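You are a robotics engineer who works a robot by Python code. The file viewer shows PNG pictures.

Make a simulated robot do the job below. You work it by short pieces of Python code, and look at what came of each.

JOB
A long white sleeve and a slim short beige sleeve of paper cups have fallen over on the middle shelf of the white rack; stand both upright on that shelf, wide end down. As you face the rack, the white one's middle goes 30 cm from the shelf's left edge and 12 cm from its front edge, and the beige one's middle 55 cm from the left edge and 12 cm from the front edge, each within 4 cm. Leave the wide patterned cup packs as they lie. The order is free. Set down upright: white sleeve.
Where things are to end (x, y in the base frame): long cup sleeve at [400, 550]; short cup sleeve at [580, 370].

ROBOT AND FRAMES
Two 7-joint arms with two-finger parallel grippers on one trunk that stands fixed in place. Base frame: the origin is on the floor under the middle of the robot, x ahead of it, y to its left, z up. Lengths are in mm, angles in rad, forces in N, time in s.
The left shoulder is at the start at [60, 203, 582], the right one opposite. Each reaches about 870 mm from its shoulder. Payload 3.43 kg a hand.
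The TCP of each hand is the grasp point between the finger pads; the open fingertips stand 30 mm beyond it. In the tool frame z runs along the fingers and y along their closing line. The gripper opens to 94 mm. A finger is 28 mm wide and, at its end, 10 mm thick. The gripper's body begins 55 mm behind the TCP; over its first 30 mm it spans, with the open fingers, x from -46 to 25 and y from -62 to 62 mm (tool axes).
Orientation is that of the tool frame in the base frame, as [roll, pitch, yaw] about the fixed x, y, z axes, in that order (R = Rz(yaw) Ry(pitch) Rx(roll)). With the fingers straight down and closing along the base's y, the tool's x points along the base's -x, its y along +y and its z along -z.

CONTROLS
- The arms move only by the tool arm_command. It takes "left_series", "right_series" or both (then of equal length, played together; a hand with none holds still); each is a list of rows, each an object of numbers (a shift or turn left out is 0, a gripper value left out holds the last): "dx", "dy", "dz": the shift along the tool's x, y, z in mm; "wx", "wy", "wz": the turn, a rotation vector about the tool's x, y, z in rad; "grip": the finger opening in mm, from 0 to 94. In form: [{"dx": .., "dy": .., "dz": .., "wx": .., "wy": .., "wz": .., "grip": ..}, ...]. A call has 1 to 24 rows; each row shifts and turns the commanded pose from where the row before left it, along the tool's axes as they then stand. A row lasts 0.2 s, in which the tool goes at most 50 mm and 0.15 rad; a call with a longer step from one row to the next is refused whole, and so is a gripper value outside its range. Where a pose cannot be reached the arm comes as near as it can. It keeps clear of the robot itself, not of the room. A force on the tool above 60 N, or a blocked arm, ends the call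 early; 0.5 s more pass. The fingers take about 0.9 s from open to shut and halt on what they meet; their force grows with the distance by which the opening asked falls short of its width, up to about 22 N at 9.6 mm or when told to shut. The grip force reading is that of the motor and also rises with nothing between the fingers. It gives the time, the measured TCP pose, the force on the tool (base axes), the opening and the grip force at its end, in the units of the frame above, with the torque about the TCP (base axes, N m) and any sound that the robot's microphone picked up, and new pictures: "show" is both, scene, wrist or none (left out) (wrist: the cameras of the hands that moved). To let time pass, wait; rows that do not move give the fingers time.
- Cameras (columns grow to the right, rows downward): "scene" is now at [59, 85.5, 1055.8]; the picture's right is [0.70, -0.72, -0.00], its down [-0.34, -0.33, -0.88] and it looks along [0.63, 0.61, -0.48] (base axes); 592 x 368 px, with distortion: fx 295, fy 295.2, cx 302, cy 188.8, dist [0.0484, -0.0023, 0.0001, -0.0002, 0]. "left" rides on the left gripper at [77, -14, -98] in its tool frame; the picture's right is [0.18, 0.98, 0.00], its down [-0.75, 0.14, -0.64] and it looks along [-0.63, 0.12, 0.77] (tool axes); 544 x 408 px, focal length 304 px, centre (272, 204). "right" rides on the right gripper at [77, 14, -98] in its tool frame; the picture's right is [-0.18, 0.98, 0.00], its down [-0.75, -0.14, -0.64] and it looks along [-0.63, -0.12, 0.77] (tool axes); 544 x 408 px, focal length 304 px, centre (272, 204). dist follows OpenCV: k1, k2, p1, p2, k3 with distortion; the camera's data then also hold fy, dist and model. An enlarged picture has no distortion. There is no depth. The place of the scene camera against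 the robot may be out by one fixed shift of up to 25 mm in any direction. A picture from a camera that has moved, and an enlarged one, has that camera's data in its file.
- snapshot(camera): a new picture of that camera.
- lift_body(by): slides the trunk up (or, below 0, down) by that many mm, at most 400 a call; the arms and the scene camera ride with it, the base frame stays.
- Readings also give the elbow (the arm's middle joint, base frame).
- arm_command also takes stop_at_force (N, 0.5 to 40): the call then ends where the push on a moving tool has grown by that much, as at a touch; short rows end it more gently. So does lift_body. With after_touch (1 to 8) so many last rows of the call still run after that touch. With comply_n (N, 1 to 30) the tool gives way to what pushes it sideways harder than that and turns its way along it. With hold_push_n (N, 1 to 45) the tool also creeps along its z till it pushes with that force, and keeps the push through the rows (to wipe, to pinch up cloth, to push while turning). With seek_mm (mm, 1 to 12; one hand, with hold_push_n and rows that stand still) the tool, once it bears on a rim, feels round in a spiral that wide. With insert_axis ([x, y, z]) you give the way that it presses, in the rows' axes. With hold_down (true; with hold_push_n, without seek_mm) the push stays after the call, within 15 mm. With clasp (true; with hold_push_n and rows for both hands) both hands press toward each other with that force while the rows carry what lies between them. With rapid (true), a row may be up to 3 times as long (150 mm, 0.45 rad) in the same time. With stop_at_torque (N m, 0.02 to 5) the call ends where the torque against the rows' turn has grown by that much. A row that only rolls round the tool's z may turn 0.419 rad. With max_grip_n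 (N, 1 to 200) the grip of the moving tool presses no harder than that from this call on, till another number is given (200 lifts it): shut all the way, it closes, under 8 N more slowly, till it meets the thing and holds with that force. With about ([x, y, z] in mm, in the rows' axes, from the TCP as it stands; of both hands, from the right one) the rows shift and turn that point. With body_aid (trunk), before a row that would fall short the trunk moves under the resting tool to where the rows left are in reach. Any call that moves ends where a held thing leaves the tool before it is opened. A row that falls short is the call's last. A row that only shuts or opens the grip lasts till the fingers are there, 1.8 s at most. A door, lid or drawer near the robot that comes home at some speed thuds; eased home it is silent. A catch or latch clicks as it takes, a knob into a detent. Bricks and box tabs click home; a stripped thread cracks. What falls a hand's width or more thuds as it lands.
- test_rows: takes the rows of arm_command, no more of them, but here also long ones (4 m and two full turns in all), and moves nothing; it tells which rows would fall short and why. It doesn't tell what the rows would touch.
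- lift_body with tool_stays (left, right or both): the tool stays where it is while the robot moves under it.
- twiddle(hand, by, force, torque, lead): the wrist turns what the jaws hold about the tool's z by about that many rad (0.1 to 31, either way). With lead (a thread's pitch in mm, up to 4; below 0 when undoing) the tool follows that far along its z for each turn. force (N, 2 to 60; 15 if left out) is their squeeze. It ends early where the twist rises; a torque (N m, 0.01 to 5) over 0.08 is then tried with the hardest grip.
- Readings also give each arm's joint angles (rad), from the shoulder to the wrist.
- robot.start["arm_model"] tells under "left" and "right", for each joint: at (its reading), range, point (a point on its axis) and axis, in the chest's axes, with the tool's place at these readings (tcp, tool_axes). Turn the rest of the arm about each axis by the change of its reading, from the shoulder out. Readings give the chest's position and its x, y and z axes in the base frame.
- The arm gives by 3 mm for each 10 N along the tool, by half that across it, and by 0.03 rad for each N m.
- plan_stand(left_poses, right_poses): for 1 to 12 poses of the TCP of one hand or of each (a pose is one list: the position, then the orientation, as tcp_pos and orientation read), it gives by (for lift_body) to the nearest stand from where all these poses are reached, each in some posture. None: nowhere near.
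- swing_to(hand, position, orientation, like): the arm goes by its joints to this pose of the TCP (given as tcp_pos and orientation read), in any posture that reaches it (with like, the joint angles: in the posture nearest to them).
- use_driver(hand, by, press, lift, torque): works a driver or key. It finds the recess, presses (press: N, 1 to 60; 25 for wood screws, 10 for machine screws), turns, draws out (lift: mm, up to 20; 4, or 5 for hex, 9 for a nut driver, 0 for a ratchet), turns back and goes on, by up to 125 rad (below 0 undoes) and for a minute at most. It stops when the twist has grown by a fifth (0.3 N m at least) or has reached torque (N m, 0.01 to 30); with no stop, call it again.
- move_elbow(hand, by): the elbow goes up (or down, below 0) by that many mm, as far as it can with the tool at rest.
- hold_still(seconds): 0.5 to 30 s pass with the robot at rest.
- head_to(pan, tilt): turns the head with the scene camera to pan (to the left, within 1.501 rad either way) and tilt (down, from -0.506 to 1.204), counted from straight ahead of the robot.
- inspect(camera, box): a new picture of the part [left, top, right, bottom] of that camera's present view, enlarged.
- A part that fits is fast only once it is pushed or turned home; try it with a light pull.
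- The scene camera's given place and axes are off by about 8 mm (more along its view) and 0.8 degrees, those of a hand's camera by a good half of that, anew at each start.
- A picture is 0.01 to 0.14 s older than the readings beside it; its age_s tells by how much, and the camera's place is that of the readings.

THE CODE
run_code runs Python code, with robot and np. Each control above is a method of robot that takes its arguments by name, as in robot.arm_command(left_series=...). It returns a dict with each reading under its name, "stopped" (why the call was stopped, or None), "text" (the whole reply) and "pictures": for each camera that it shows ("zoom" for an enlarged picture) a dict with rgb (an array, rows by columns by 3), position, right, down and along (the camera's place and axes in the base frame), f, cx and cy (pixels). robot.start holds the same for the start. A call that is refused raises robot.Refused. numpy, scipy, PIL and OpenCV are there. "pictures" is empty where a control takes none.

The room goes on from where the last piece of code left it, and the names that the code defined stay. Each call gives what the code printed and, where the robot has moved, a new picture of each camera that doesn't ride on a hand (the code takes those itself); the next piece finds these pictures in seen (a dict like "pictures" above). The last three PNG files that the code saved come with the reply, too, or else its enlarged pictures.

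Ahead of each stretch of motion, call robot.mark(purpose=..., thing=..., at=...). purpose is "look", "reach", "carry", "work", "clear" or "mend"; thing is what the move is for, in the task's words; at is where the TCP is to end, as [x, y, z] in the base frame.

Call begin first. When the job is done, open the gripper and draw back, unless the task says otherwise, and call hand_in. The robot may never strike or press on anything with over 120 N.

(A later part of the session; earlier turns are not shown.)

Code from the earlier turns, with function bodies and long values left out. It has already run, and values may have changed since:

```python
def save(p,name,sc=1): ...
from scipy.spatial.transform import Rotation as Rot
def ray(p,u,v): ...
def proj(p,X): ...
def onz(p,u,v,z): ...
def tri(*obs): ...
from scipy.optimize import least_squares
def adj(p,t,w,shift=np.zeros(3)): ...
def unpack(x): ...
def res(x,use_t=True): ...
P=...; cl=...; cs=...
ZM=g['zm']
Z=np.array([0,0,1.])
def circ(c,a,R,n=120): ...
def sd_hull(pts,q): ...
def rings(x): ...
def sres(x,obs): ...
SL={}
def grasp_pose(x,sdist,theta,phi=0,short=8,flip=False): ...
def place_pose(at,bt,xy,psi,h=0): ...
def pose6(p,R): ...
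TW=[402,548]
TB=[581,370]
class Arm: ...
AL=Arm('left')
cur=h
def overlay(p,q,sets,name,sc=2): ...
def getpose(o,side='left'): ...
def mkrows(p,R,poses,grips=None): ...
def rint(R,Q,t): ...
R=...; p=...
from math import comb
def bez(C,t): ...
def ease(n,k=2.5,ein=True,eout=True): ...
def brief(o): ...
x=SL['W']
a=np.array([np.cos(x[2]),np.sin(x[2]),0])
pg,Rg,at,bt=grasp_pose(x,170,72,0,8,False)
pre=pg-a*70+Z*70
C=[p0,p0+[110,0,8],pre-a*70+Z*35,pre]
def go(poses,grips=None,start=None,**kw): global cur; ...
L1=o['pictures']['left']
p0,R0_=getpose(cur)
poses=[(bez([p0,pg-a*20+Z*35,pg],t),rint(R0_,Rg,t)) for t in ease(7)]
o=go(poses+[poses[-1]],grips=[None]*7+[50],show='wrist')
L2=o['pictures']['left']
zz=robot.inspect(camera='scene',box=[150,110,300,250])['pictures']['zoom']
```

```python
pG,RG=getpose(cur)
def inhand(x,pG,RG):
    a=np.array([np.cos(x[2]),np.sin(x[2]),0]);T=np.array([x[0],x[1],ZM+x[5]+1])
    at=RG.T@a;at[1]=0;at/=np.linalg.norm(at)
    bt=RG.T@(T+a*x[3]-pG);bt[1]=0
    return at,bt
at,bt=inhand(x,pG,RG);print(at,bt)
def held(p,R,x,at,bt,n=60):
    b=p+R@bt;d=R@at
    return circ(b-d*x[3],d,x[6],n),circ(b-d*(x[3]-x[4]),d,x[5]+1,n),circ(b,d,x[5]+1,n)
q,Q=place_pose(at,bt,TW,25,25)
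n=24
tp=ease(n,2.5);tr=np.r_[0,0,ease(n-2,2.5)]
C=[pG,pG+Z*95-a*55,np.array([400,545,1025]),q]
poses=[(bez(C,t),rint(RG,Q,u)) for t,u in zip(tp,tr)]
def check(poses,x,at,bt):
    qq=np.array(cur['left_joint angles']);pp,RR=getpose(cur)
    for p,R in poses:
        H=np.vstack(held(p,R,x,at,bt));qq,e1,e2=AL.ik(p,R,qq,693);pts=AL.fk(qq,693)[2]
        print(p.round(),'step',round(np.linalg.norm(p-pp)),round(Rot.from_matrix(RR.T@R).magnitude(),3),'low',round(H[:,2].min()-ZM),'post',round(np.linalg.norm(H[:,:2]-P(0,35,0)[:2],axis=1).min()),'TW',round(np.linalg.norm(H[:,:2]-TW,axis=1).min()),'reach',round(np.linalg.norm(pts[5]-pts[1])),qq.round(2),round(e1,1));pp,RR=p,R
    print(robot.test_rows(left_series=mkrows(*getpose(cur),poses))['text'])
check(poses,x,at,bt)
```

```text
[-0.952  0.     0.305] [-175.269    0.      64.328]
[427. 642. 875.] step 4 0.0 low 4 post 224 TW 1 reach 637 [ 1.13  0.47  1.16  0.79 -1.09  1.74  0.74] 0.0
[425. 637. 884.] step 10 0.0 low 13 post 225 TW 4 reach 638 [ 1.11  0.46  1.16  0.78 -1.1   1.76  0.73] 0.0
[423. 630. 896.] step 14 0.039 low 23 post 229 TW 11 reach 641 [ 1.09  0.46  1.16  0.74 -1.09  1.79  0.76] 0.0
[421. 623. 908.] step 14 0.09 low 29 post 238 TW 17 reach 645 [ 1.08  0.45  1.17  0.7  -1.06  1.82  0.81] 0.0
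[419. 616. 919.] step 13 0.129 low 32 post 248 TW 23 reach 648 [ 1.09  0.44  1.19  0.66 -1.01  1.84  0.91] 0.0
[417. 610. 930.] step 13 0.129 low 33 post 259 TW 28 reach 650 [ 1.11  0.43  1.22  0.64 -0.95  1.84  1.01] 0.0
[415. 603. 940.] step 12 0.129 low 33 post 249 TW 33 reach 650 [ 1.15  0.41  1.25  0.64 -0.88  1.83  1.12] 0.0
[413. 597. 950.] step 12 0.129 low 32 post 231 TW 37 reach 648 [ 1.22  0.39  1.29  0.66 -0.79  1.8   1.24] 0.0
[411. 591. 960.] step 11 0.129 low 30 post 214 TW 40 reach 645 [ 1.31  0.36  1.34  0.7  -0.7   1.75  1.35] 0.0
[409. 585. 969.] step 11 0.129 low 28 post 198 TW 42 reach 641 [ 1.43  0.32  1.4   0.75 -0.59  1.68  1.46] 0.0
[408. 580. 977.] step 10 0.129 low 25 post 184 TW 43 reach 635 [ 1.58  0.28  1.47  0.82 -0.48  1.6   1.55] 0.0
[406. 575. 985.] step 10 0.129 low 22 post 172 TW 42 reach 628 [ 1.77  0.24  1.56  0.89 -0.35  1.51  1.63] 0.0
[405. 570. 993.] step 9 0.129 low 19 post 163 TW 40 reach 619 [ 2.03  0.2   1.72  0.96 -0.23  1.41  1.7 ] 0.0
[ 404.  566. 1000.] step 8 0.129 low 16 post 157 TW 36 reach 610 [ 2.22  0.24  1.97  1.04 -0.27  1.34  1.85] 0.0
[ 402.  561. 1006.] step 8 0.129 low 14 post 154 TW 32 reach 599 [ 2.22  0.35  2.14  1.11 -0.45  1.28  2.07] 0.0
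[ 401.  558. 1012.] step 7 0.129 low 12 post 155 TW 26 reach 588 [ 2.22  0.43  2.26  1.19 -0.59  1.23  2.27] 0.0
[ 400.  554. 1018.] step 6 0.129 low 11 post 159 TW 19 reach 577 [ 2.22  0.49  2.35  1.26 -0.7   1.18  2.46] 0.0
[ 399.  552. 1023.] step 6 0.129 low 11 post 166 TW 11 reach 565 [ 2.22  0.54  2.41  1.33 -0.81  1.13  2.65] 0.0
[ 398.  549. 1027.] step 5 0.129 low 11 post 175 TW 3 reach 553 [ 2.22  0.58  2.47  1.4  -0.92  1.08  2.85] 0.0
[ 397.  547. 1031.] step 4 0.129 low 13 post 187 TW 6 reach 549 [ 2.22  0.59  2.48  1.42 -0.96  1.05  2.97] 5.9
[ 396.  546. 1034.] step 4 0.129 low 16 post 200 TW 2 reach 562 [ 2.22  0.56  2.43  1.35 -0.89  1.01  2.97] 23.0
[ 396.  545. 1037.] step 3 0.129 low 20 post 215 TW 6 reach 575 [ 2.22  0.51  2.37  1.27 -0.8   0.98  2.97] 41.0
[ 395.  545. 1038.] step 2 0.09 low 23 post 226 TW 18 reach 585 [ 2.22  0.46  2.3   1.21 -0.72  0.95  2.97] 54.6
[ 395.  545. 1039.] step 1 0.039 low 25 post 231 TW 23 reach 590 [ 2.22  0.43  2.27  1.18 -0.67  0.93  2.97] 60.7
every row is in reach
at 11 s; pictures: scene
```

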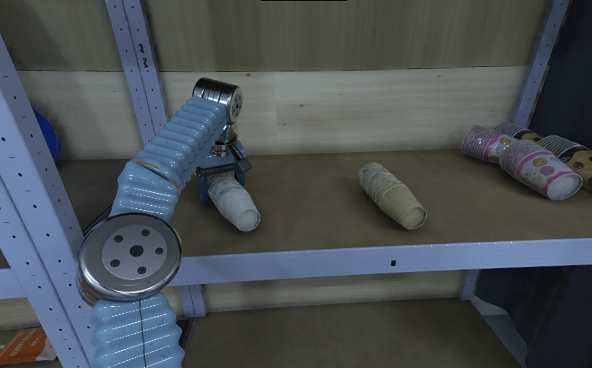

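```python
def family(p,R,j1s=(0.2,0.6,1.0,1.4,1.8,2.1)):
    for j1 in j1s:
        def f(v):
            p1,R1,_,_=AL.fk(np.r_[j1,v],693);return np.r_[(p-p1)/300,Rot.from_matrix(R@R1.T).as_rotvec()]
        r=least_squares(f,[-0.1,j1-0.4,1.5,-0.5,0.6,2.5],bounds=([-1.4,-2.5,0.05,-4,0,-7],[2,2.5,2.5,4,2,7]))
        qq=np.r_[j1,r.x];print('   ',qq.round(2),round(r.cost,5),AL.fk(qq,693)[2][3].round())
for psi in(0,12,25,40):
    print(psi);family(*place_pose(at,bt,TW,psi,25))
```

```text
0
    [ 0.2  -0.29 -0.46  1.4   0.6   0.92  2.08] 0.0 [  -7.  322. 1011.]
    [ 0.6  -0.25 -0.22  1.4   0.8   0.99  1.97] 0.0 [  15.  300. 1022.]
    [ 1.   -0.24  0.05  1.4   0.95  1.07  1.89] 0.0 [  37.  283. 1029.]
    [ 1.4  -0.26  0.31  1.4   1.1   1.17  1.83] 0.0 [  62.  268. 1033.]
    [ 1.8  -0.31  0.54  1.4   1.27  1.29  1.77] 0.0 [  95.  254. 1034.]
    [ 2.1   0.73  2.47  1.4  -0.83  1.01  2.98] 0.0 [-26. 477. 886.]
12
    [ 0.2  -0.37 -0.33  1.53  0.28  0.66  2.4 ] 0.0 [ -32.  311. 1009.]
    [ 0.6  -0.34 -0.11  1.53  0.6   0.72  2.19] 0.0 [  -8.  280. 1024.]
    [ 1.   -0.34  0.12  1.53  0.85  0.82  2.04] 0.0 [  21.  253. 1033.]
    [ 1.4  -0.37  0.34  1.53  1.07  0.94  1.92] 0.0 [  56.  230. 1038.]
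    [ 1.8  -0.44  0.51  1.53  1.29  1.11  1.84] 0.0 [ 104.  210. 1036.]
    [ 2.1   0.71  2.5   1.49 -1.11  0.98  3.29] 0.00081 [-23. 473. 892.]
25
    [ 0.2  -0.41 -0.2   1.62 -0.29  0.51  3.01] 0.0 [ -43.  304. 1008.]
    [ 0.6  -0.39  0.01  1.62  0.17  0.5   2.67] 0.0 [ -20.  265. 1024.]
    [ 1.   -0.41  0.22  1.62  0.59  0.56  2.35] 0.0 [  10.  230. 1035.]
    [ 1.4  -0.47  0.4   1.62  0.95  0.69  2.12] 0.0 [  53.  197. 1039.]
    [ 1.8  -0.56  0.52  1.62  1.26  0.9   1.97] 0.0 [ 113.  169. 1033.]
    [ 2.1   0.66  2.5   1.56 -1.4   1.02  3.63] 0.00281 [-15. 464. 907.]
40
    [ 0.2  -0.39 -0.07  1.67 -0.98  0.6   3.78] 0.0 [ -36.  301. 1011.]
    [ 0.6  -0.4   0.15  1.67 -0.66  0.48  3.56] 0.0 [ -20.  259. 1025.]
    [ 1.   -0.44  0.36  1.67 -0.16  0.41  3.17] 0.0 [   8.  217. 1035.]
    [ 1.4  -0.53  0.51  1.67  0.51  0.45  2.64] 0.0 [  53.  172. 1038.]
    [ 1.8  -0.67  0.58  1.67  1.08  0.65  2.26] 0.0 [ 122.  133. 1026.]
    [ 2.1  -0.8   0.57  1.67  1.38  0.89  2.14] 0.0 [ 191.  120. 1002.]
at 11 s; pictures: none, as the robot has not moved
```

```python
q,Q=place_pose(at,bt,TW,15,25)
C=[pG,pG+Z*115-a*95,np.array([392,535,1062]),q]
poses=[(bez(C,t),rint(RG,Q,u)) for t,u in zip(tp,tr)]
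low=[np.vstack(held(p,R,x,at,bt))[:,2].min()-ZM for p,R in poses]
post=[np.linalg.norm(np.vstack(held(p,R,x,at,bt))[:,:2]-P(0,35,0)[:2],axis=1).min() for p,R in poses]
rch=[np.linalg.norm(p-R[:,2]*205-[60,203,695]) for p,R in poses]
print(np.round(low),min(post),max(rch))
assert min(low[2:])>22 and min(post)>100 and max(rch)<648
robot.mark(purpose='carry',thing='long white sleeve',at=[float(v) for v in q-Z*25])
o=go(poses,show='both')
L3=o['pictures']['left'];S3=o['pictures']['scene'];p,R=getpose(cur)
save(L3,'a.png',2)
overlay(S3,cs(S3),held(p,R,x,at,bt,30),'b.png')
```

```text
[ 5. 15. 28. 36. 40. 43. 45. 45. 45. 44. 42. 40. 38. 36. 33. 31. 29. 27. 26. 25. 25. 25. 25. 25.] 155.23758343824937 652.7433545755753
Traceback (most recent call last):
  File "code19", line 8, in <module>
    assert min(low[2:])>22 and min(post)>100 and max(rch)<648
           ^^^^^^^^^^^^^^^^^^^^^^^^^^^^^^^^^^^^^^^^^^^^^^^^^^
AssertionError
at 11 s; pictures: none, as the robot has not moved
```

```python
C=[pG,pG+Z*113-a*112,np.array([388,530,1062]),q]
poses=[(bez(C,t),rint(RG,Q,u)) for t,u in zip(tp,tr)]
low=[np.vstack(held(p,R,x,at,bt))[:,2].min()-ZM for p,R in poses]
post=[np.linalg.norm(np.vstack(held(p,R,x,at,bt))[:,:2]-P(0,35,0)[:2],axis=1).min() for p,R in poses]
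rch=[np.linalg.norm(p-R[:,2]*205-[60,203,695]) for p,R in poses]
print(np.round(low),min(post),max(rch))
assert min(low[2:])>22 and min(post)>100 and max(rch)<650
robot.mark(purpose='carry',thing='long white sleeve',at=[float(v) for v in q-Z*25])
o=go(poses,show='both')
L3=o['pictures']['left'];S3=o['pictures']['scene'];p,R=getpose(cur)
save(L3,'a.png',2)
overlay(S3,cs(S3),held(p,R,x,at,bt,30),'b.png')
```

```text
[ 5. 15. 27. 36. 40. 42. 44. 44. 44. 43. 41. 39. 37. 35. 33. 31. 29. 27. 26. 25. 25. 25. 25. 25.] 152.6208136756199 646.1805650877485
{'stopped': None, 'clock': 17.1, 'left_tcp_pos': [394.5, 544.7, 1040.0], 'left_orientation': [-3.135, -1.261, 0.254], 'left_force': [0.4, 0.1, -1.8], 'left_torque': [-0.03, 0.03, 0.01], 'left_grip_width': 72.3, 'left_finger_force': 22.0, 'left_joint angles': [1.079, -0.367, 0.182, 1.55, 0.855, 0.785, 2.059], 'left_elbow': [23.6, 239.5, 1034.2], 'chest position': [1.5, 0.1, 693.2]} []
[("left joints allow a turn about the tool's z of", [6.283, -1.047])]
err [ 0.03  -1.282  1.131] [ 0.002  0.    -0.002]
at 17 s; pictures: scene, a.png, b.png
```

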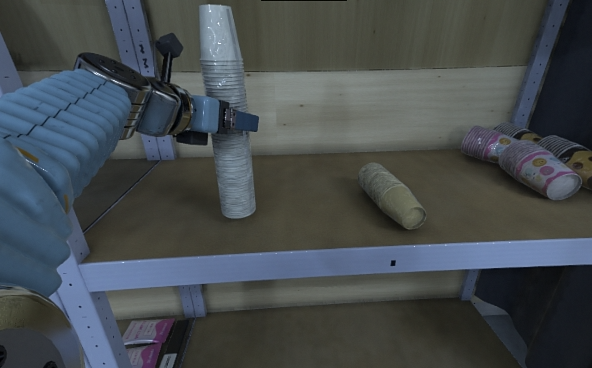

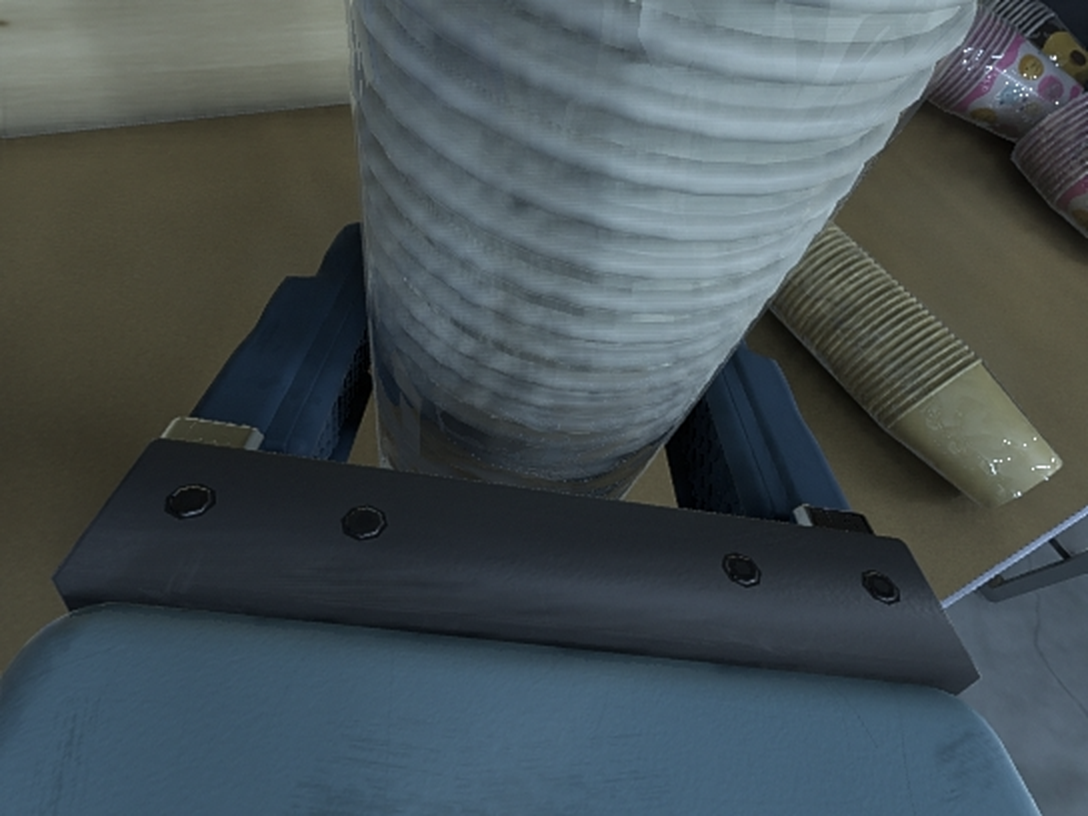

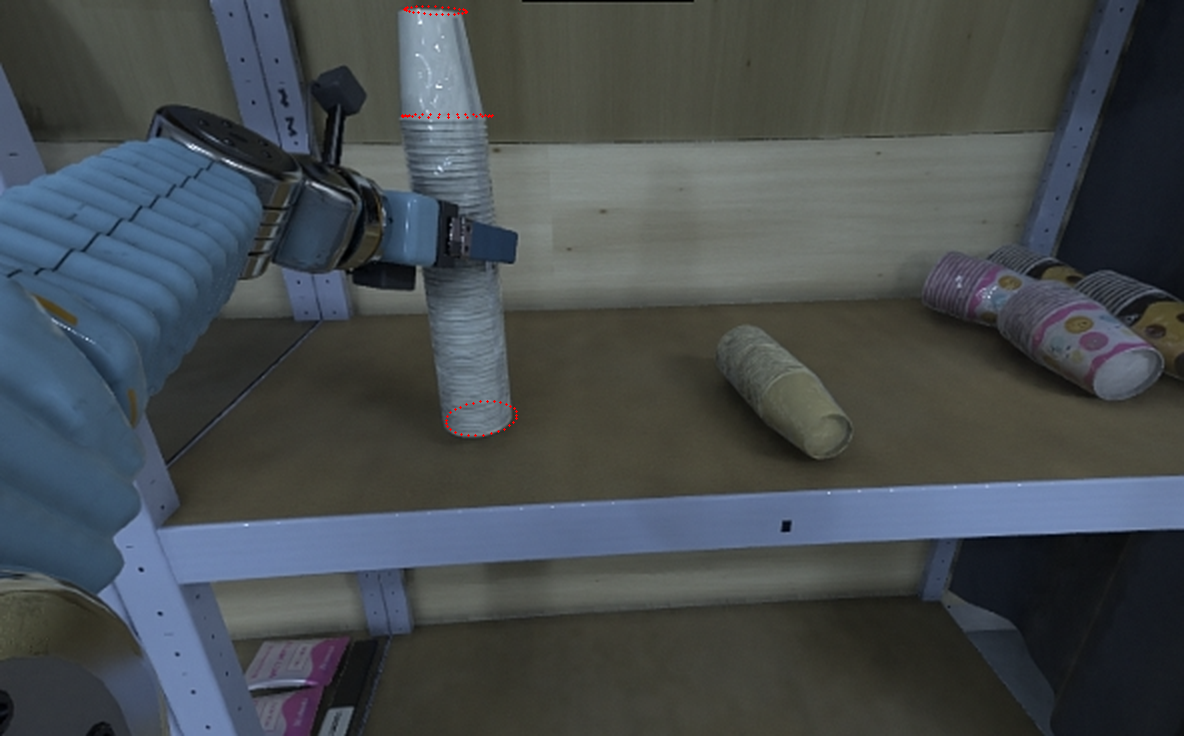

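```python
p,R=getpose(cur)
ds=np.cumsum([4,5,5,3,2]+[1.5]*11)
poses=[(p-Z*d,R) for d in ds]
robot.mark(purpose='carry',thing='long white sleeve',at=[float(v) for v in p-Z*25])
o=go(poses,stop_at_force=3.5,show='both')
zz=robot.inspect(camera='scene',box=[190,170,290,245])['pictures']['zoom'];save(zz,'a.png',2)
```

```text
{'stopped': "stopped in row 15 (left hand): the force on the tool changed by as much as was asked; the commanded pose now lies on the row's line, as far along as the tool got", 'clock': 20.6, 'left_tcp_pos': [394.7, 546.3, 1010.3], 'left_orientation': [-3.132, -1.261, 0.252], 'left_force': [-0.5, 0.0, -0.3], 'left_torque': [-0.01, -0.01, 0.01], 'left_grip_width': 72.2, 'left_finger_force': 21.5, 'left_joint angles': [1.033, -0.375, 0.145, 1.655, 0.915, 0.721, 1.958], 'left_elbow': [15.1, 238.3, 1036.9], 'chest position': [1.4, 0.1, 693.2]} []
[("left joints allow a turn about the tool's z of", [6.283, -1.047]), ('stopped in row 15 (left hand)', "the force on the tool changed by as much as was asked; the commanded pose now lies on the row's line, as far along as the tool got")]
err [0.2 1.6 5.8] [0.001 0.    0.001]
at 21 s; pictures: scene, a.png
```

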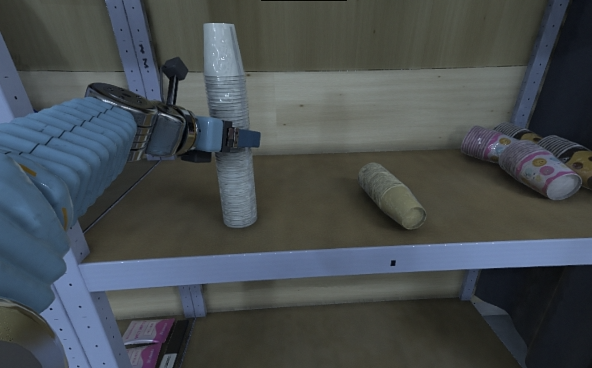

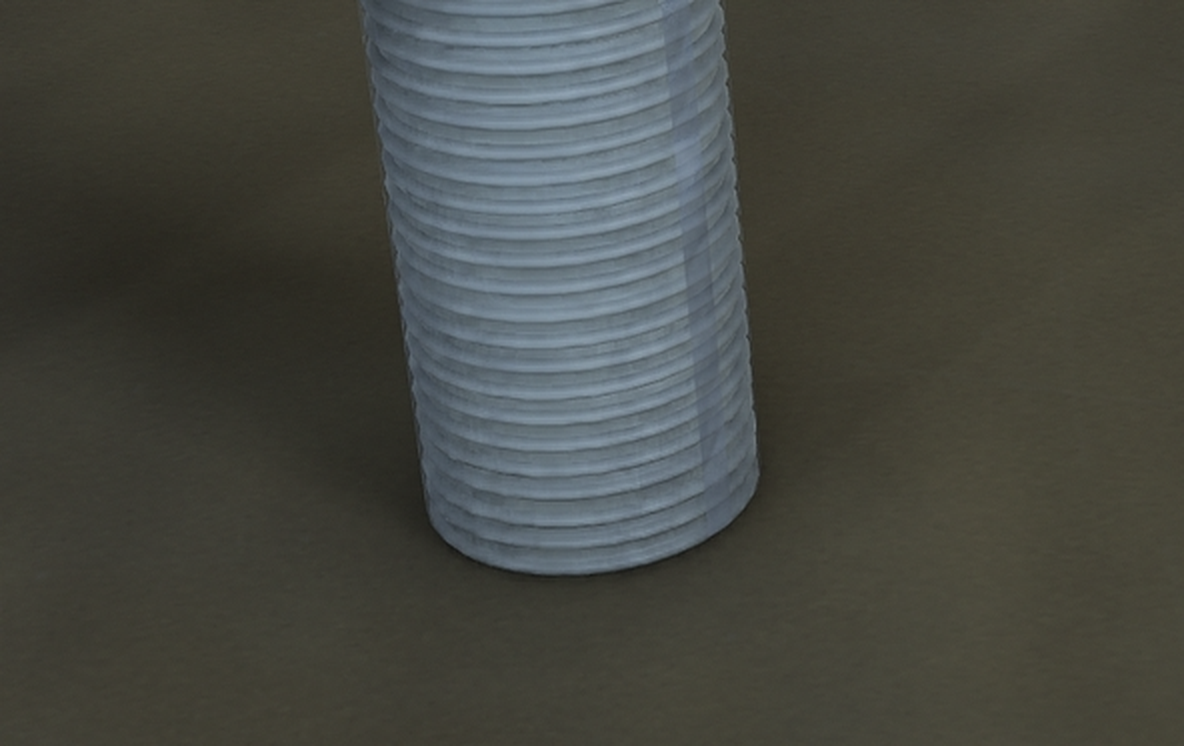

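```python
p,R=getpose(cur);pW=p+R@bt;print(pW)
robot.mark(purpose='clear',thing='long white sleeve',at=[float(v) for v in p-R[:,2]*95])
o=go([(p,R)]*2,grips=[78,94],show='both')
L4=o['pictures']['left'];xb=SL['B']
overlay(L4,cl(L4),[c[::3] for c in rings(xb)],'a.png')
ab=np.array([np.cos(xb[2]),np.sin(xb[2]),0])
pgb,Rgb,_,_=grasp_pose(xb,96,70,-5,9,False)
preb=pgb-ab*70+Z*68
p0,R0_=getpose(cur)
HP=np.array([[a_,b_,c_] for a_ in(-14,14) for b_ in(-60,-47,47,60) for c_ in(30,15,0,-20,-55)]+[[a_,b_,c_] for a_ in(-55,30) for b_ in(-65,-30,0,30,65) for c_ in(-55,-110)]+[[a_,b_,c_] for a_ in(60,100) for b_ in(-35,5) for c_ in(-80,-125)],float)
def hclear(p,R,T,top):
    H=p+HP@R.T;d=np.linalg.norm(H[:,:2]-np.array(T)[:2],axis=1)-36.5;dz=np.maximum(H[:,2]-top,0)
    return np.where(dz>0,np.hypot(np.maximum(d,0),dz),d).min(),H[:,2].min()-ZM
pr=p0-R0_[:,2]*72
ret=[(p0-R0_[:,2]*d,R0_) for d in(8,25,48,72)]
C=[pr,pr-R0_[:,2]*85+[0,-40,0],np.array([300,300,1040]),preb-ab*70+Z*45+[-40,30,0],preb]
n=20;tp2=ease(n,3,ein=False);tr2=ease(n,2)
tra=[(bez(C,t),rint(R0_,Rgb,u)) for t,u in zip(tp2,tr2)]
pp,RR=p0,R0_
print(Rot.from_matrix(R0_.T@Rgb).as_rotvec())
for p,R in ret+tra:
    w=p-R[:,2]*205
    print(p.round(),w.round(),round(np.linalg.norm(p-pp)),round(Rot.from_matrix(RR.T@R).magnitude(),3),np.round(hclear(p,R,pW,1185)),round(np.linalg.norm(w-[60,203,695])));pp,RR=p,R
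print(robot.test_rows(left_series=mkrows(p0,R0_,ret+tra))['text'])
```

```text
[402.129 548.85  823.764]
{'stopped': None, 'clock': 21.6, 'left_tcp_pos': [394.6, 546.6, 1010.1], 'left_orientation': [-3.134, -1.259, 0.252], 'left_force': [-0.8, -0.4, -0.1], 'left_torque': [-0.01, -0.02, 0.01], 'left_grip_width': 93.7, 'left_finger_force': 0.1, 'left_joint angles': [1.035, -0.375, 0.145, 1.653, 0.911, 0.723, 1.96], 'left_elbow': [15.1, 238.3, 1036.9], 'chest position': [1.4, 0.0, 693.3]} []
[('left_mean force', [-0.04, -0.04, -0.27]), ('right_mean force', [0.14, -0.2, -0.09]), ("left joints allow a turn about the tool's z of", [6.283, -1.047])]
err [-0.1  0.3 -0.2] [-0.001  0.002 -0.002]
[-1.108 -0.525  2.347]
[ 387.  545. 1013.] [ 199.  494. 1075.] 8 0.0 [ 10. 150.] 499
[ 372.  540. 1018.] [ 183.  490. 1081.] 17 0.0 [ 10. 155.] 496
[ 350.  535. 1025.] [ 162.  485. 1088.] 23 0.0 [ 15. 162.] 494
[ 328.  529. 1032.] [ 140.  479. 1095.] 24 0.0 [ 27. 169.] 492
[ 314.  514. 1037.] [ 125.  469. 1102.] 21 0.05 [ 33. 172.] 490
[ 304.  497. 1040.] [ 115.  461. 1111.] 20 0.122 [ 36. 173.] 492
[ 298.  477. 1042.] [ 110.  453. 1120.] 20 0.144 [ 37. 172.] 496
[ 297.  456. 1043.] [ 112.  442. 1129.] 21 0.144 [ 41. 172.] 498
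[ 300.  434. 1042.] [ 119.  430. 1137.] 22 0.144 [ 51. 166.] 500
[ 307.  412. 1040.] [ 131.  416. 1145.] 23 0.144 [ 61. 160.] 503
[ 319.  391. 1036.] [ 149.  401. 1151.] 25 0.144 [ 76. 152.] 505
[ 333.  370. 1032.] [ 172.  385. 1157.] 26 0.144 [ 96. 145.] 509
[ 351.  350. 1026.] [ 198.  368. 1162.] 27 0.144 [ 97. 138.] 514
[ 372.  332. 1020.] [ 229.  351. 1165.] 28 0.144 [103. 130.] 521
[ 396.  315. 1012.] [ 262.  335. 1167.] 29 0.144 [118. 123.] 530
[ 421.  301. 1004.] [ 298.  318. 1167.] 30 0.144 [135. 116.] 541
[448. 290. 995.] [ 335.  303. 1166.] 30 0.144 [159. 109.] 554
[475. 281. 986.] [ 372.  288. 1164.] 30 0.144 [171. 103.] 570
[502. 274. 977.] [ 410.  274. 1160.] 30 0.144 [172.  95.] 586
[529. 271. 967.] [ 446.  262. 1154.] 29 0.144 [178.  87.] 603
[554. 270. 957.] [ 480.  251. 1147.] 27 0.144 [189.  81.] 619
[575. 271. 947.] [ 509.  242. 1139.] 23 0.144 [203.  76.] 633
[587. 273. 942.] [ 527.  234. 1134.] 14 0.122 [215.  74.] 642
[592. 275. 939.] [ 534.  231. 1131.] 6 0.05 [220.  74.] 645
every row is in reach
at 22 s; pictures: scene, a.png
```

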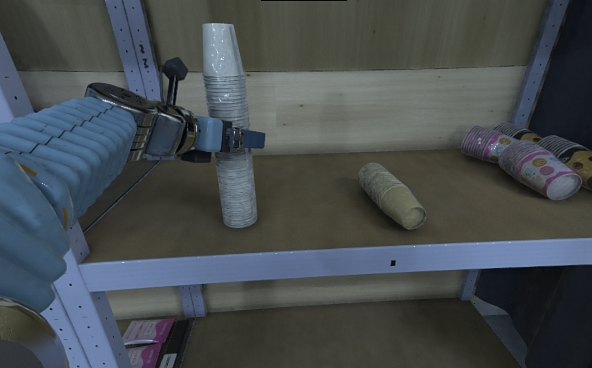

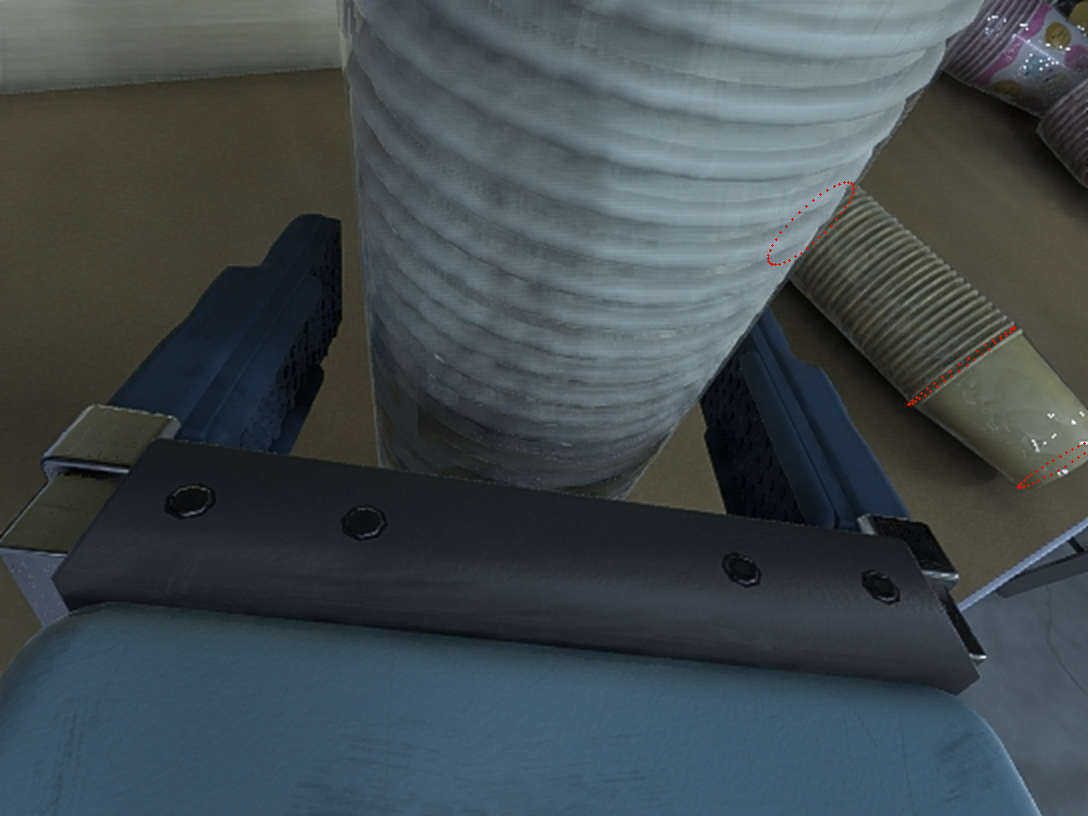

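```python
ret=[(p0-R0_[:,2]*d,R0_) for d in(8,24,46,70,88)]
robot.mark(purpose='clear',thing='long white sleeve',at=[float(v) for v in ret[-1][0]])
o=go(ret)
p0,R0_=getpose(cur)
C=[p0,p0-R0_[:,2]*45+[0,-70,0],np.array([300,300,1040]),preb-ab*70+Z*45+[-40,30,0],preb]
n=21;tp2=ease(n,2.5);tr2=ease(n,2.5)
tra=[(bez(C,t),rint(R0_,Rgb,u)) for t,u in zip(tp2,tr2)]
cc=np.array([hclear(p,R,pW,1185) for p,R in tra]);print(cc.min(0));assert cc[:,0].min()>30
robot.mark(purpose='reach',thing='short beige sleeve',at=[float(v) for v in pgb])
o=go(tra,show='both')
L5=o['pictures']['left'];overlay(L5,cl(L5),[c[::3] for c in rings(xb)]+[circ(np.array([xb[0],xb[1],ZM+xb[5]])+ab*k,ab,xb[5],40) for k in(96,150)],'a.png')
zz=robot.inspect(camera='scene',box=[310,100,490,250])['pictures']['zoom'];save(zz,'b.png',2)
```

```text
{'stopped': None, 'clock': 23.9, 'left_tcp_pos': [314.0, 524.2, 1036.8], 'left_orientation': [-3.132, -1.259, 0.252], 'left_force': [0.1, 0.2, 0.4], 'left_torque': [0.01, 0.02, -0.02], 'left_grip_width': 93.7, 'left_finger_force': 0.0, 'left_joint angles': [1.023, -0.534, -0.016, 1.689, 0.897, 0.916, 1.967], 'left_elbow': [-15.5, 196.0, 1032.9], 'chest position': [1.3, -0.1, 693.3]} []
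[("left joints allow a turn about the tool's z of", [6.283, -1.222])]
err [ 0.343 -0.869 -0.295] [0.001 0.    0.002]
[34.816 73.586]
{'stopped': None, 'clock': 28.8, 'left_tcp_pos': [591.1, 273.1, 940.6], 'left_orientation': [-3.044, 0.347, -2.225], 'left_force': [0.5, 0.3, 0.1], 'left_torque': [-0.01, 0.02, 0.03], 'left_grip_width': 93.7, 'left_finger_force': 0.1, 'left_joint angles': [0.113, 0.642, 1.018, 0.686, -1.279, 1.929, 1.096], 'left_elbow': [282.1, 288.4, 939.9], 'chest position': [2.1, -0.2, 692.9]} []
[("left joints allow a turn about the tool's z of", [4.014, -1.92])]
err [-0.557 -1.641  1.6  ] [-0.003 -0.003 -0.003]
at 29 s; pictures: scene, a.png, b.png
```

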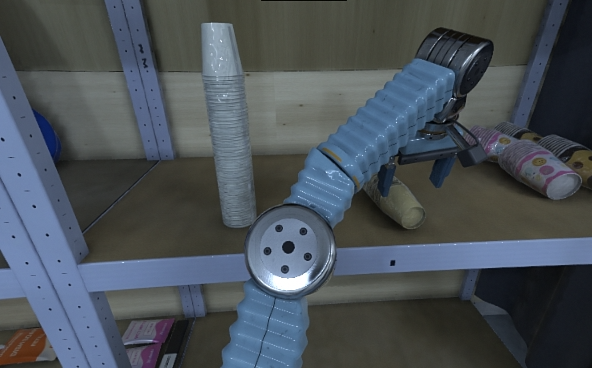

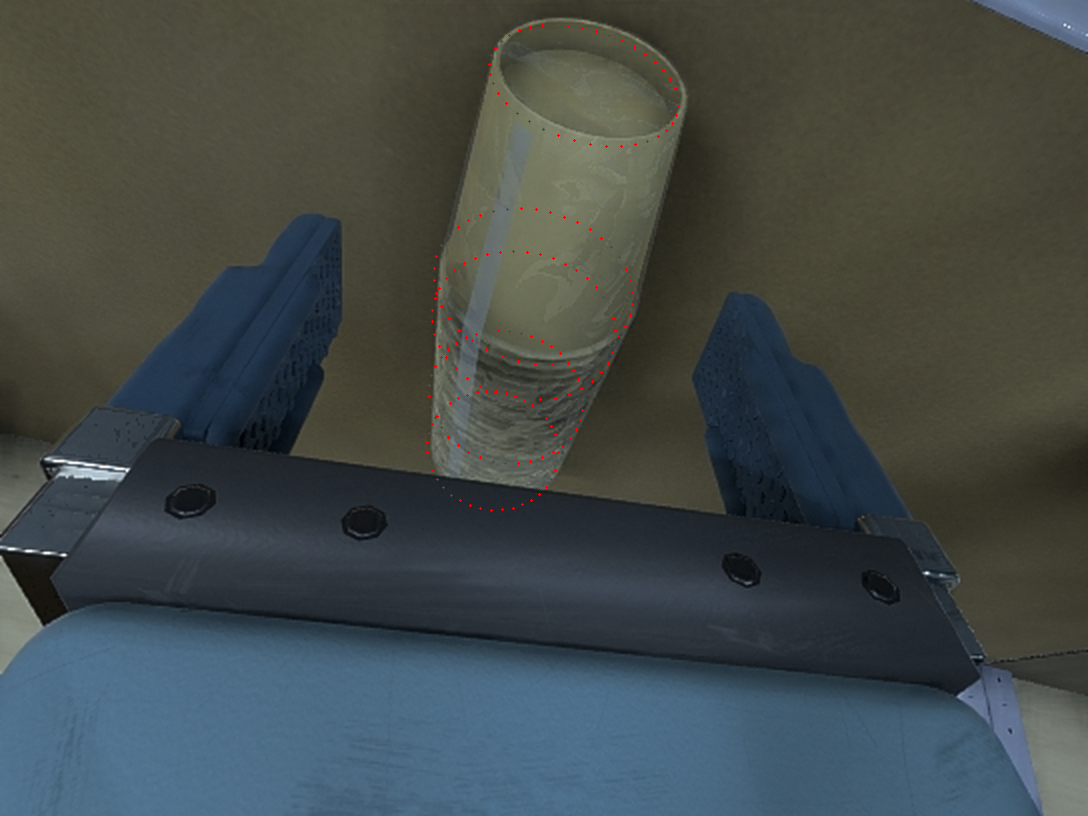

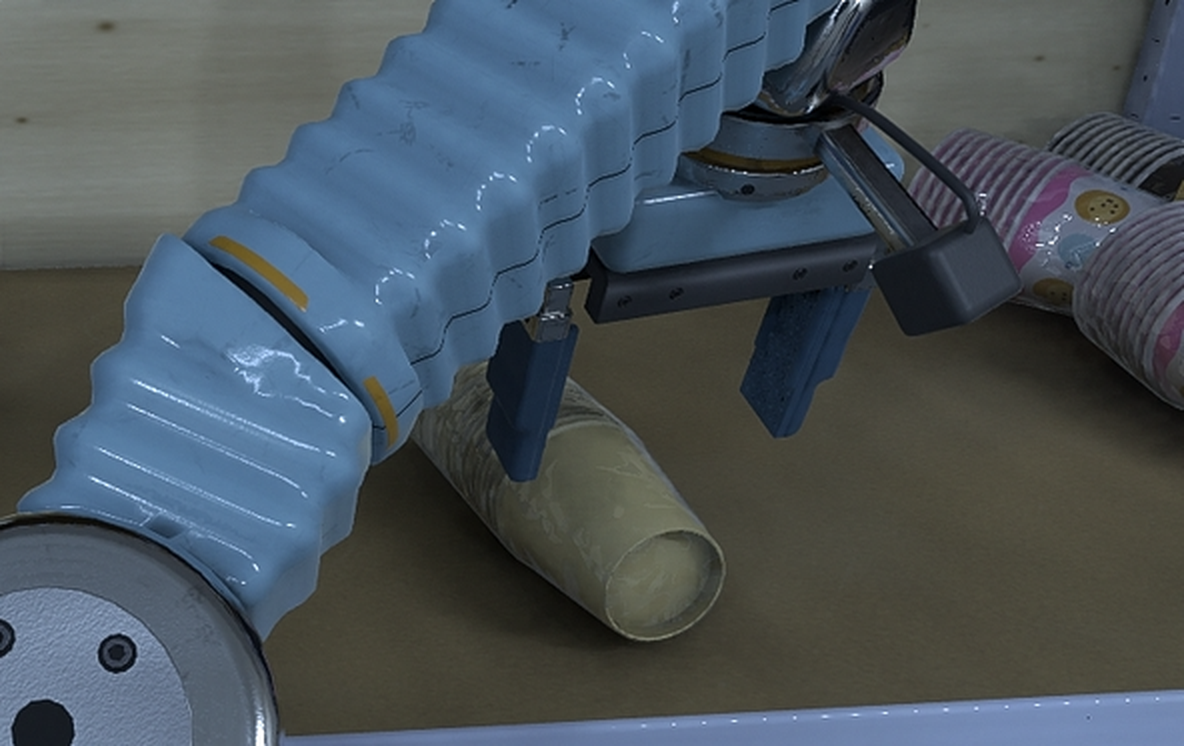

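```python
p0,R0_=getpose(cur)
pgb2=pgb-ab*1.5-Z*1
poses=[(bez([p0,pgb2-ab*25+Z*30,pgb2],t),rint(R0_,Rgb,t)) for t in ease(7)]
robot.mark(purpose='reach',thing='short beige sleeve',at=[float(v) for v in pgb2])
o=go(poses+[poses[-1]],grips=[None]*7+[50],show='wrist')
L6=o['pictures']['left'];overlay(L6,cl(L6),[c[::3] for c in rings(xb)],'a.png')
pG,RG=getpose(cur);atb,btb=inhand(xb,pG,RG);print(atb,btb)
for psi in(-15,0,10):
    print(psi);family(*place_pose(atb,btb,TB,psi,25),j1s=(-0.2,0.2,0.6,1.0))
```

```text
{'stopped': None, 'clock': 31.2, 'left_tcp_pos': [635.7, 329.5, 868.9], 'left_orientation': [-3.049, 0.353, -2.223], 'left_force': [0.5, -0.1, 0.3], 'left_torque': [0.03, 0.03, 0.01], 'left_grip_width': 73.1, 'left_finger_force': 22.3, 'left_joint angles': [0.288, 0.696, 0.993, 0.771, -1.243, 1.744, 1.059], 'left_elbow': [294.3, 323.4, 920.1], 'chest position': [2.2, -0.1, 692.8]} []
[("left joints allow a turn about the tool's z of", [4.014, -1.92])]
err [ 0.717  1.702 -1.1  ] [ 0.004 -0.003  0.001]
[-0.938  0.     0.347] [-104.94     0.      44.608]
-15
    [-0.2  -0.03 -0.44  1.55  0.61  0.59  2.08] 0.0 [  85.  331. 1013.]
    [ 0.2  -0.03 -0.06  1.55  0.63  0.6   2.06] 0.0 [  86.  328. 1015.]
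    [ 0.6  -0.03  0.33  1.55  0.66  0.61  2.04] 0.0 [  87.  325. 1016.]
    [ 1.   -0.04  0.71  1.55  0.69  0.62  2.02] 0.0 [  88.  321. 1017.]
0
    [-0.2  -0.08 -0.29  1.66 -0.13  0.33  2.88] 0.0 [  68.  330. 1015.]
    [ 0.2  -0.08  0.07  1.66  0.01  0.33  2.77] 0.0 [  69.  321. 1018.]
    [ 0.6  -0.09  0.44  1.66  0.15  0.33  2.65] 0.0 [  70.  311. 1022.]
    [ 1.   -0.12  0.78  1.66  0.35  0.34  2.49] 0.0 [  73.  296. 1026.]
10
    [-0.2  -0.08 -0.2   1.69 -0.88  0.36  3.69] 0.0 [  68.  327. 1016.]
    [ 0.2  -0.08  0.16  1.69 -0.79  0.34  3.63] 0.0 [  68.  317. 1020.]
    [ 0.6  -0.1   0.53  1.69 -0.67  0.31  3.53] 0.0 [  69.  306. 1023.]
    [ 1.   -0.13  0.87  1.7  -0.43  0.28  3.34] 0.0 [  71.  289. 1028.]
at 31 s; pictures: scene, a.png
```

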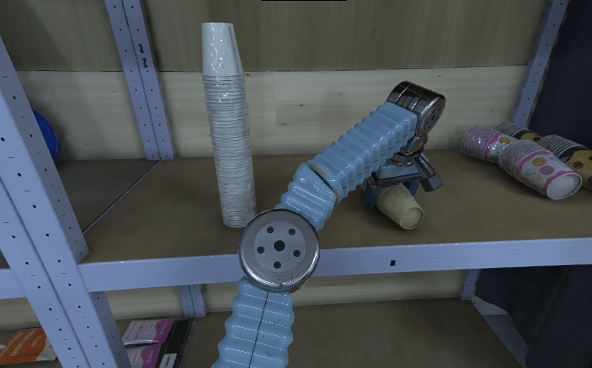

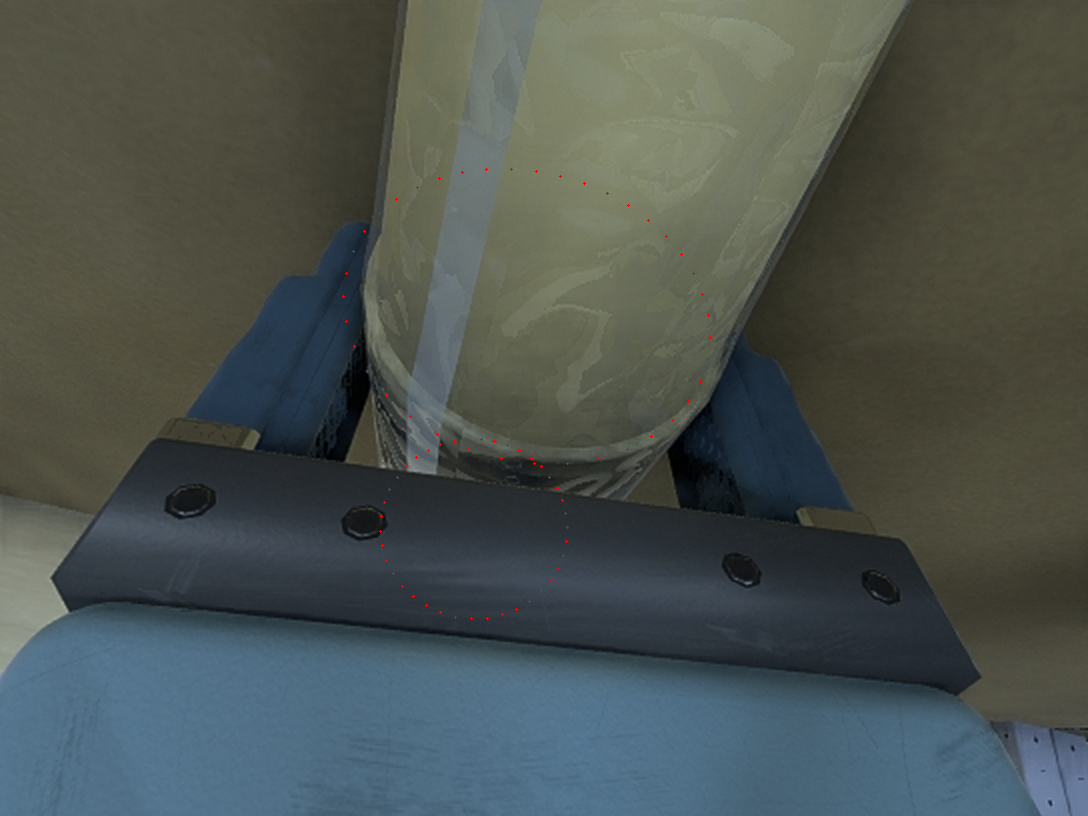

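```python
q,Q=place_pose(atb,btb,TB,-3,18)
n=23;tp=ease(n,2.5);tr=np.r_[0,0,ease(n-2,2.5)]
C=[pG,pG+Z*90+np.array([-95,-35,0]),np.array([565,350,978]),q]
poses=[(bez(C,t),rint(RG,Q,u)) for t,u in zip(tp,tr)]
low=[np.vstack(held(p,R,xb,atb,btb))[:,2].min()-ZM for p,R in poses]
dW=[np.linalg.norm(np.vstack(held(p,R,xb,atb,btb))[:,:2]-pW[:2],axis=1).min()-36 for p,R in poses]
hc=np.array([hclear(p,R,pW,1185) for p,R in poses])
wW=[np.linalg.norm((p-R[:,2]*205-pW)[:2])-36 for p,R in poses]
rch=[np.linalg.norm(p-R[:,2]*205-[60,203,695]) for p,R in poses]
print(np.round(low),hc[:,1].round(),min(dW),hc[:,0].min(),min(wW),max(rch),q)
assert min(low[2:])>15 and min(dW)>60 and hc[:,0].min()>60 and min(wW)>110 and max(rch)<652 and hc[1:,1].min()>8
robot.mark(purpose='carry',thing='short beige sleeve',at=[float(v) for v in q-Z*20])
o=go(poses,show='both')
L7=o['pictures']['left'];S7=o['pictures']['scene'];p,R=getpose(cur)
save(L7,'a.png',2)
zz=robot.inspect(camera='scene',box=[280,90,440,240])['pictures']['zoom']
overlay(zz,cs(zz),held(p,R,xb,atb,btb,30),'b.png')
```

```text
[ 4. 12. 22. 29. 32. 34. 35. 35. 34. 33. 31. 29. 27. 25. 23. 21. 19. 18. 17. 17. 17. 18. 18.] [  7.  16.  26.  33.  39.  45.  51.  57.  60.  64.  67.  70.  74.  77.  81.  85.  89.  93.  97. 100.  99.  99.  99.] 144.7939307277207 78.2934817897335 117.36784567013646 637.82362965919 [575.593 370.283 959.23 ]
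{'stopped': None, 'clock': 36.2, 'left_tcp_pos': [575.3, 372.2, 959.7], 'left_orientation': [3.13, -1.217, -0.04], 'left_force': [-0.1, 0.1, -0.8], 'left_torque': [-0.01, 0.01, 0.0], 'left_grip_width': 73.0, 'left_finger_force': 21.8, 'left_joint angles': [2.225, 0.15, 2.204, 1.656, -0.286, 0.358, 2.95], 'left_elbow': [63.0, 358.4, 1000.0], 'chest position': [1.7, 0.1, 693.3]} []
[("left joints allow a turn about the tool's z of", [6.283, 0.0])]
err [-0.293  1.917  0.47 ] [-0.004 -0.     0.001]
at 36 s; pictures: scene, a.png, b.png
```

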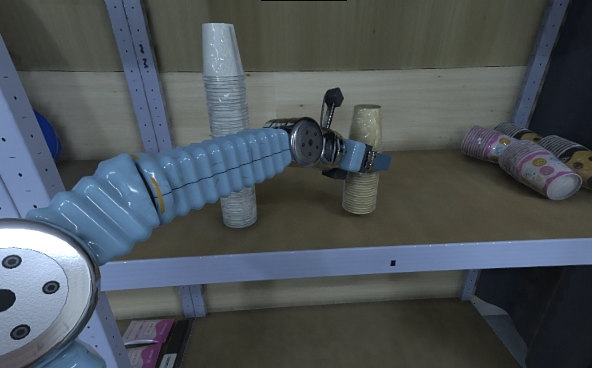

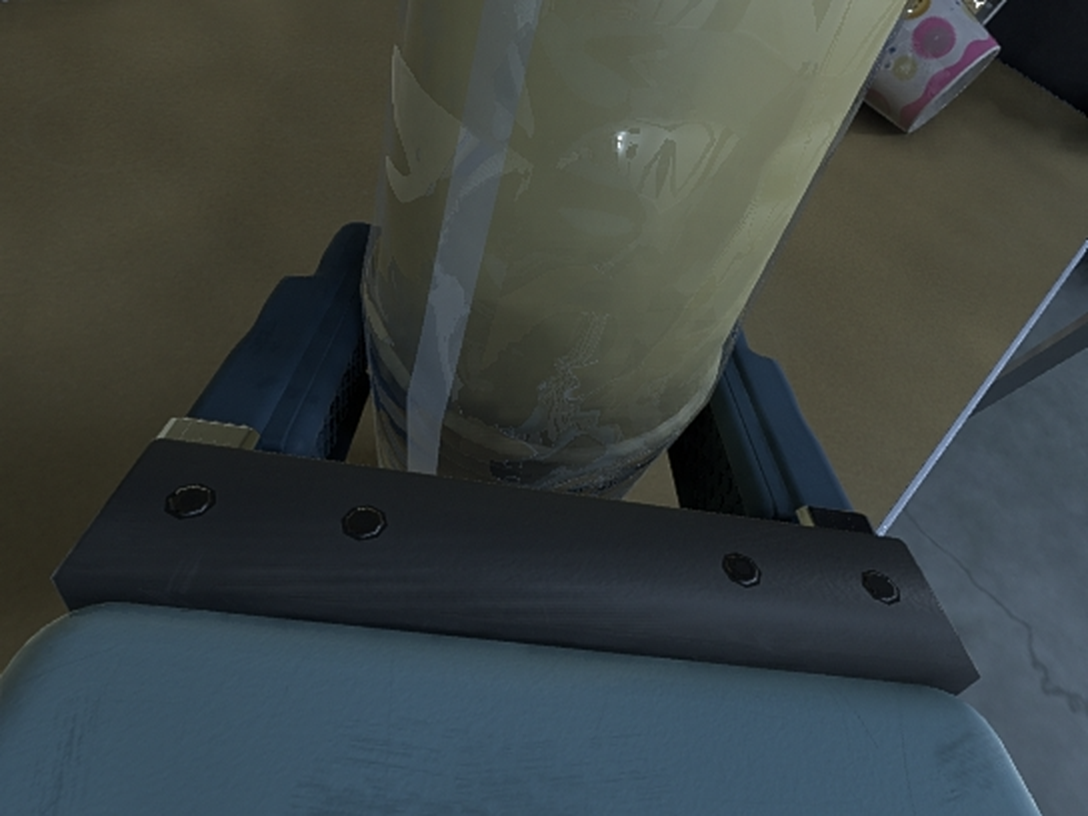

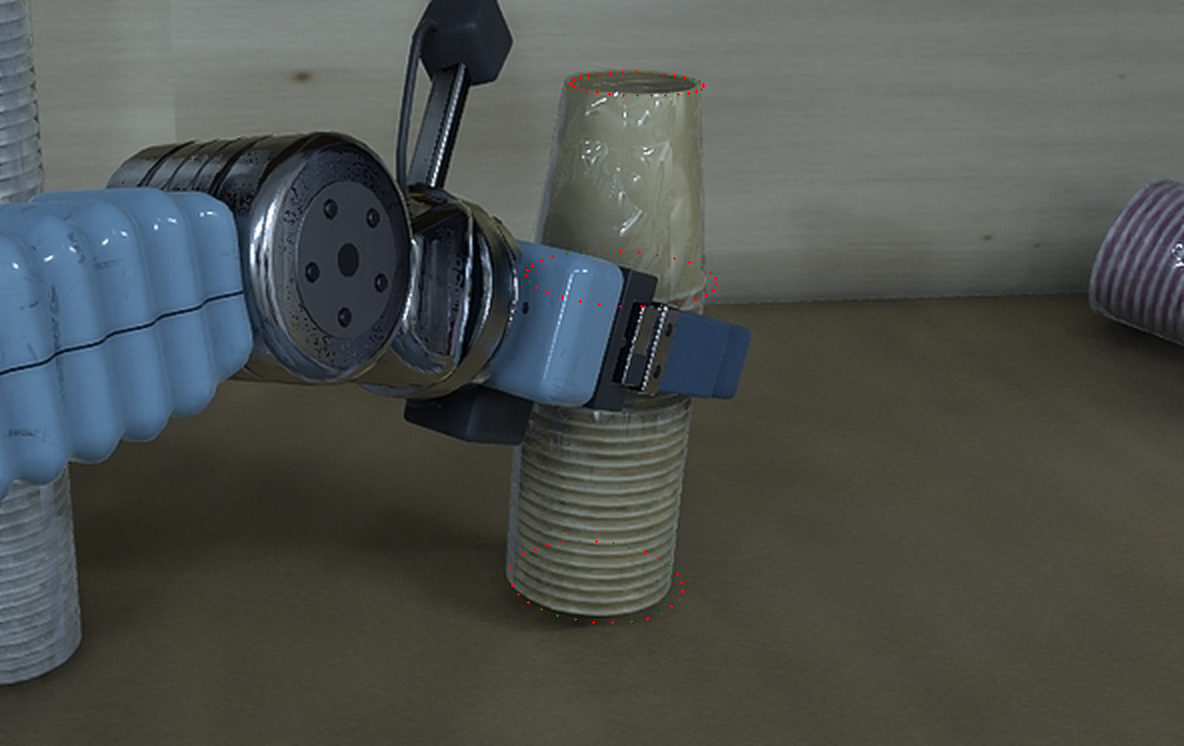

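```python
p,R=getpose(cur)
pd_=p-Z*23
print(robot.test_rows(left_series=mkrows(p,R,[(p-Z*d,R) for d in(5,10,15,20,25,30)]))['text'])
print(robot.test_rows(left_series=mkrows(p,R,[(pd_,R)]+[(pd_-R[:,2]*d,R) for d in(8,24,46,70,90,110,130,150)]))['text'])
for pp in (pd_,pd_-R[:,2]*70,pd_-R[:,2]*130):
    qq,e1,e2=AL.ik(pp,R,cur['left_joint angles'],693,mg=0.02);print(qq,e1,e2);family(pp,R,j1s=(1.4,1.8,2.0))
```

```text
every row is in reach
left hand would fall short: row 3, 4, 5, 6, 7, 8, 9 (row 3: joint 1, 7 at its end (1 is at the shoulder); short by 9.0 mm and 0.0 rad; another posture of the arm reaches the last pose; with body_aid the robot looks for a place from which the rows are in reach)
[ 2.207  0.154  2.156  1.727 -0.265  0.282  2.918] 0.0027325369244261704 7.904735716690125e-06
    [ 1.4  -0.18  1.05  1.73  0.91  0.4   1.95] 0.0 [  84.  275. 1031.]
    [ 1.8   0.35  1.96  1.73 -0.97  0.42  3.47] 0.0 [ 69. 418. 964.]
    [ 2.    0.22  2.02  1.73 -0.58  0.32  3.18] 0.0 [ 65. 383. 989.]
[ 2.231  0.368  2.305  1.735 -0.463  0.474  2.982] 17.43622413593355 0.07339771400757913
    [ 1.4  -0.45  0.77  1.82  1.22  0.71  1.78] 0.0 [  64.  193. 1039.]
    [ 1.8   0.65  2.3   1.82 -1.3   0.79  3.64] 0.0 [ 44. 480. 899.]
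    [ 2.    0.53  2.32  1.82 -1.1   0.63  3.55] 0.0 [ 21. 449. 933.]
[ 2.231  0.53   2.427  1.721 -0.556  0.667  2.982] 28.26710538035597 0.13135361754267147
    [ 1.4  -0.59  0.57  1.87  1.26  0.93  1.77] 0.0 [  51.  150. 1035.]
    [ 1.8   0.79  2.5   1.87 -1.33  1.02  3.64] 1e-05 [ 31. 501. 865.]
    [ 2.    0.68  2.5   1.86 -1.16  0.84  3.56] 0.00014 [ -1. 475. 898.]
at 36 s; pictures: scene
```

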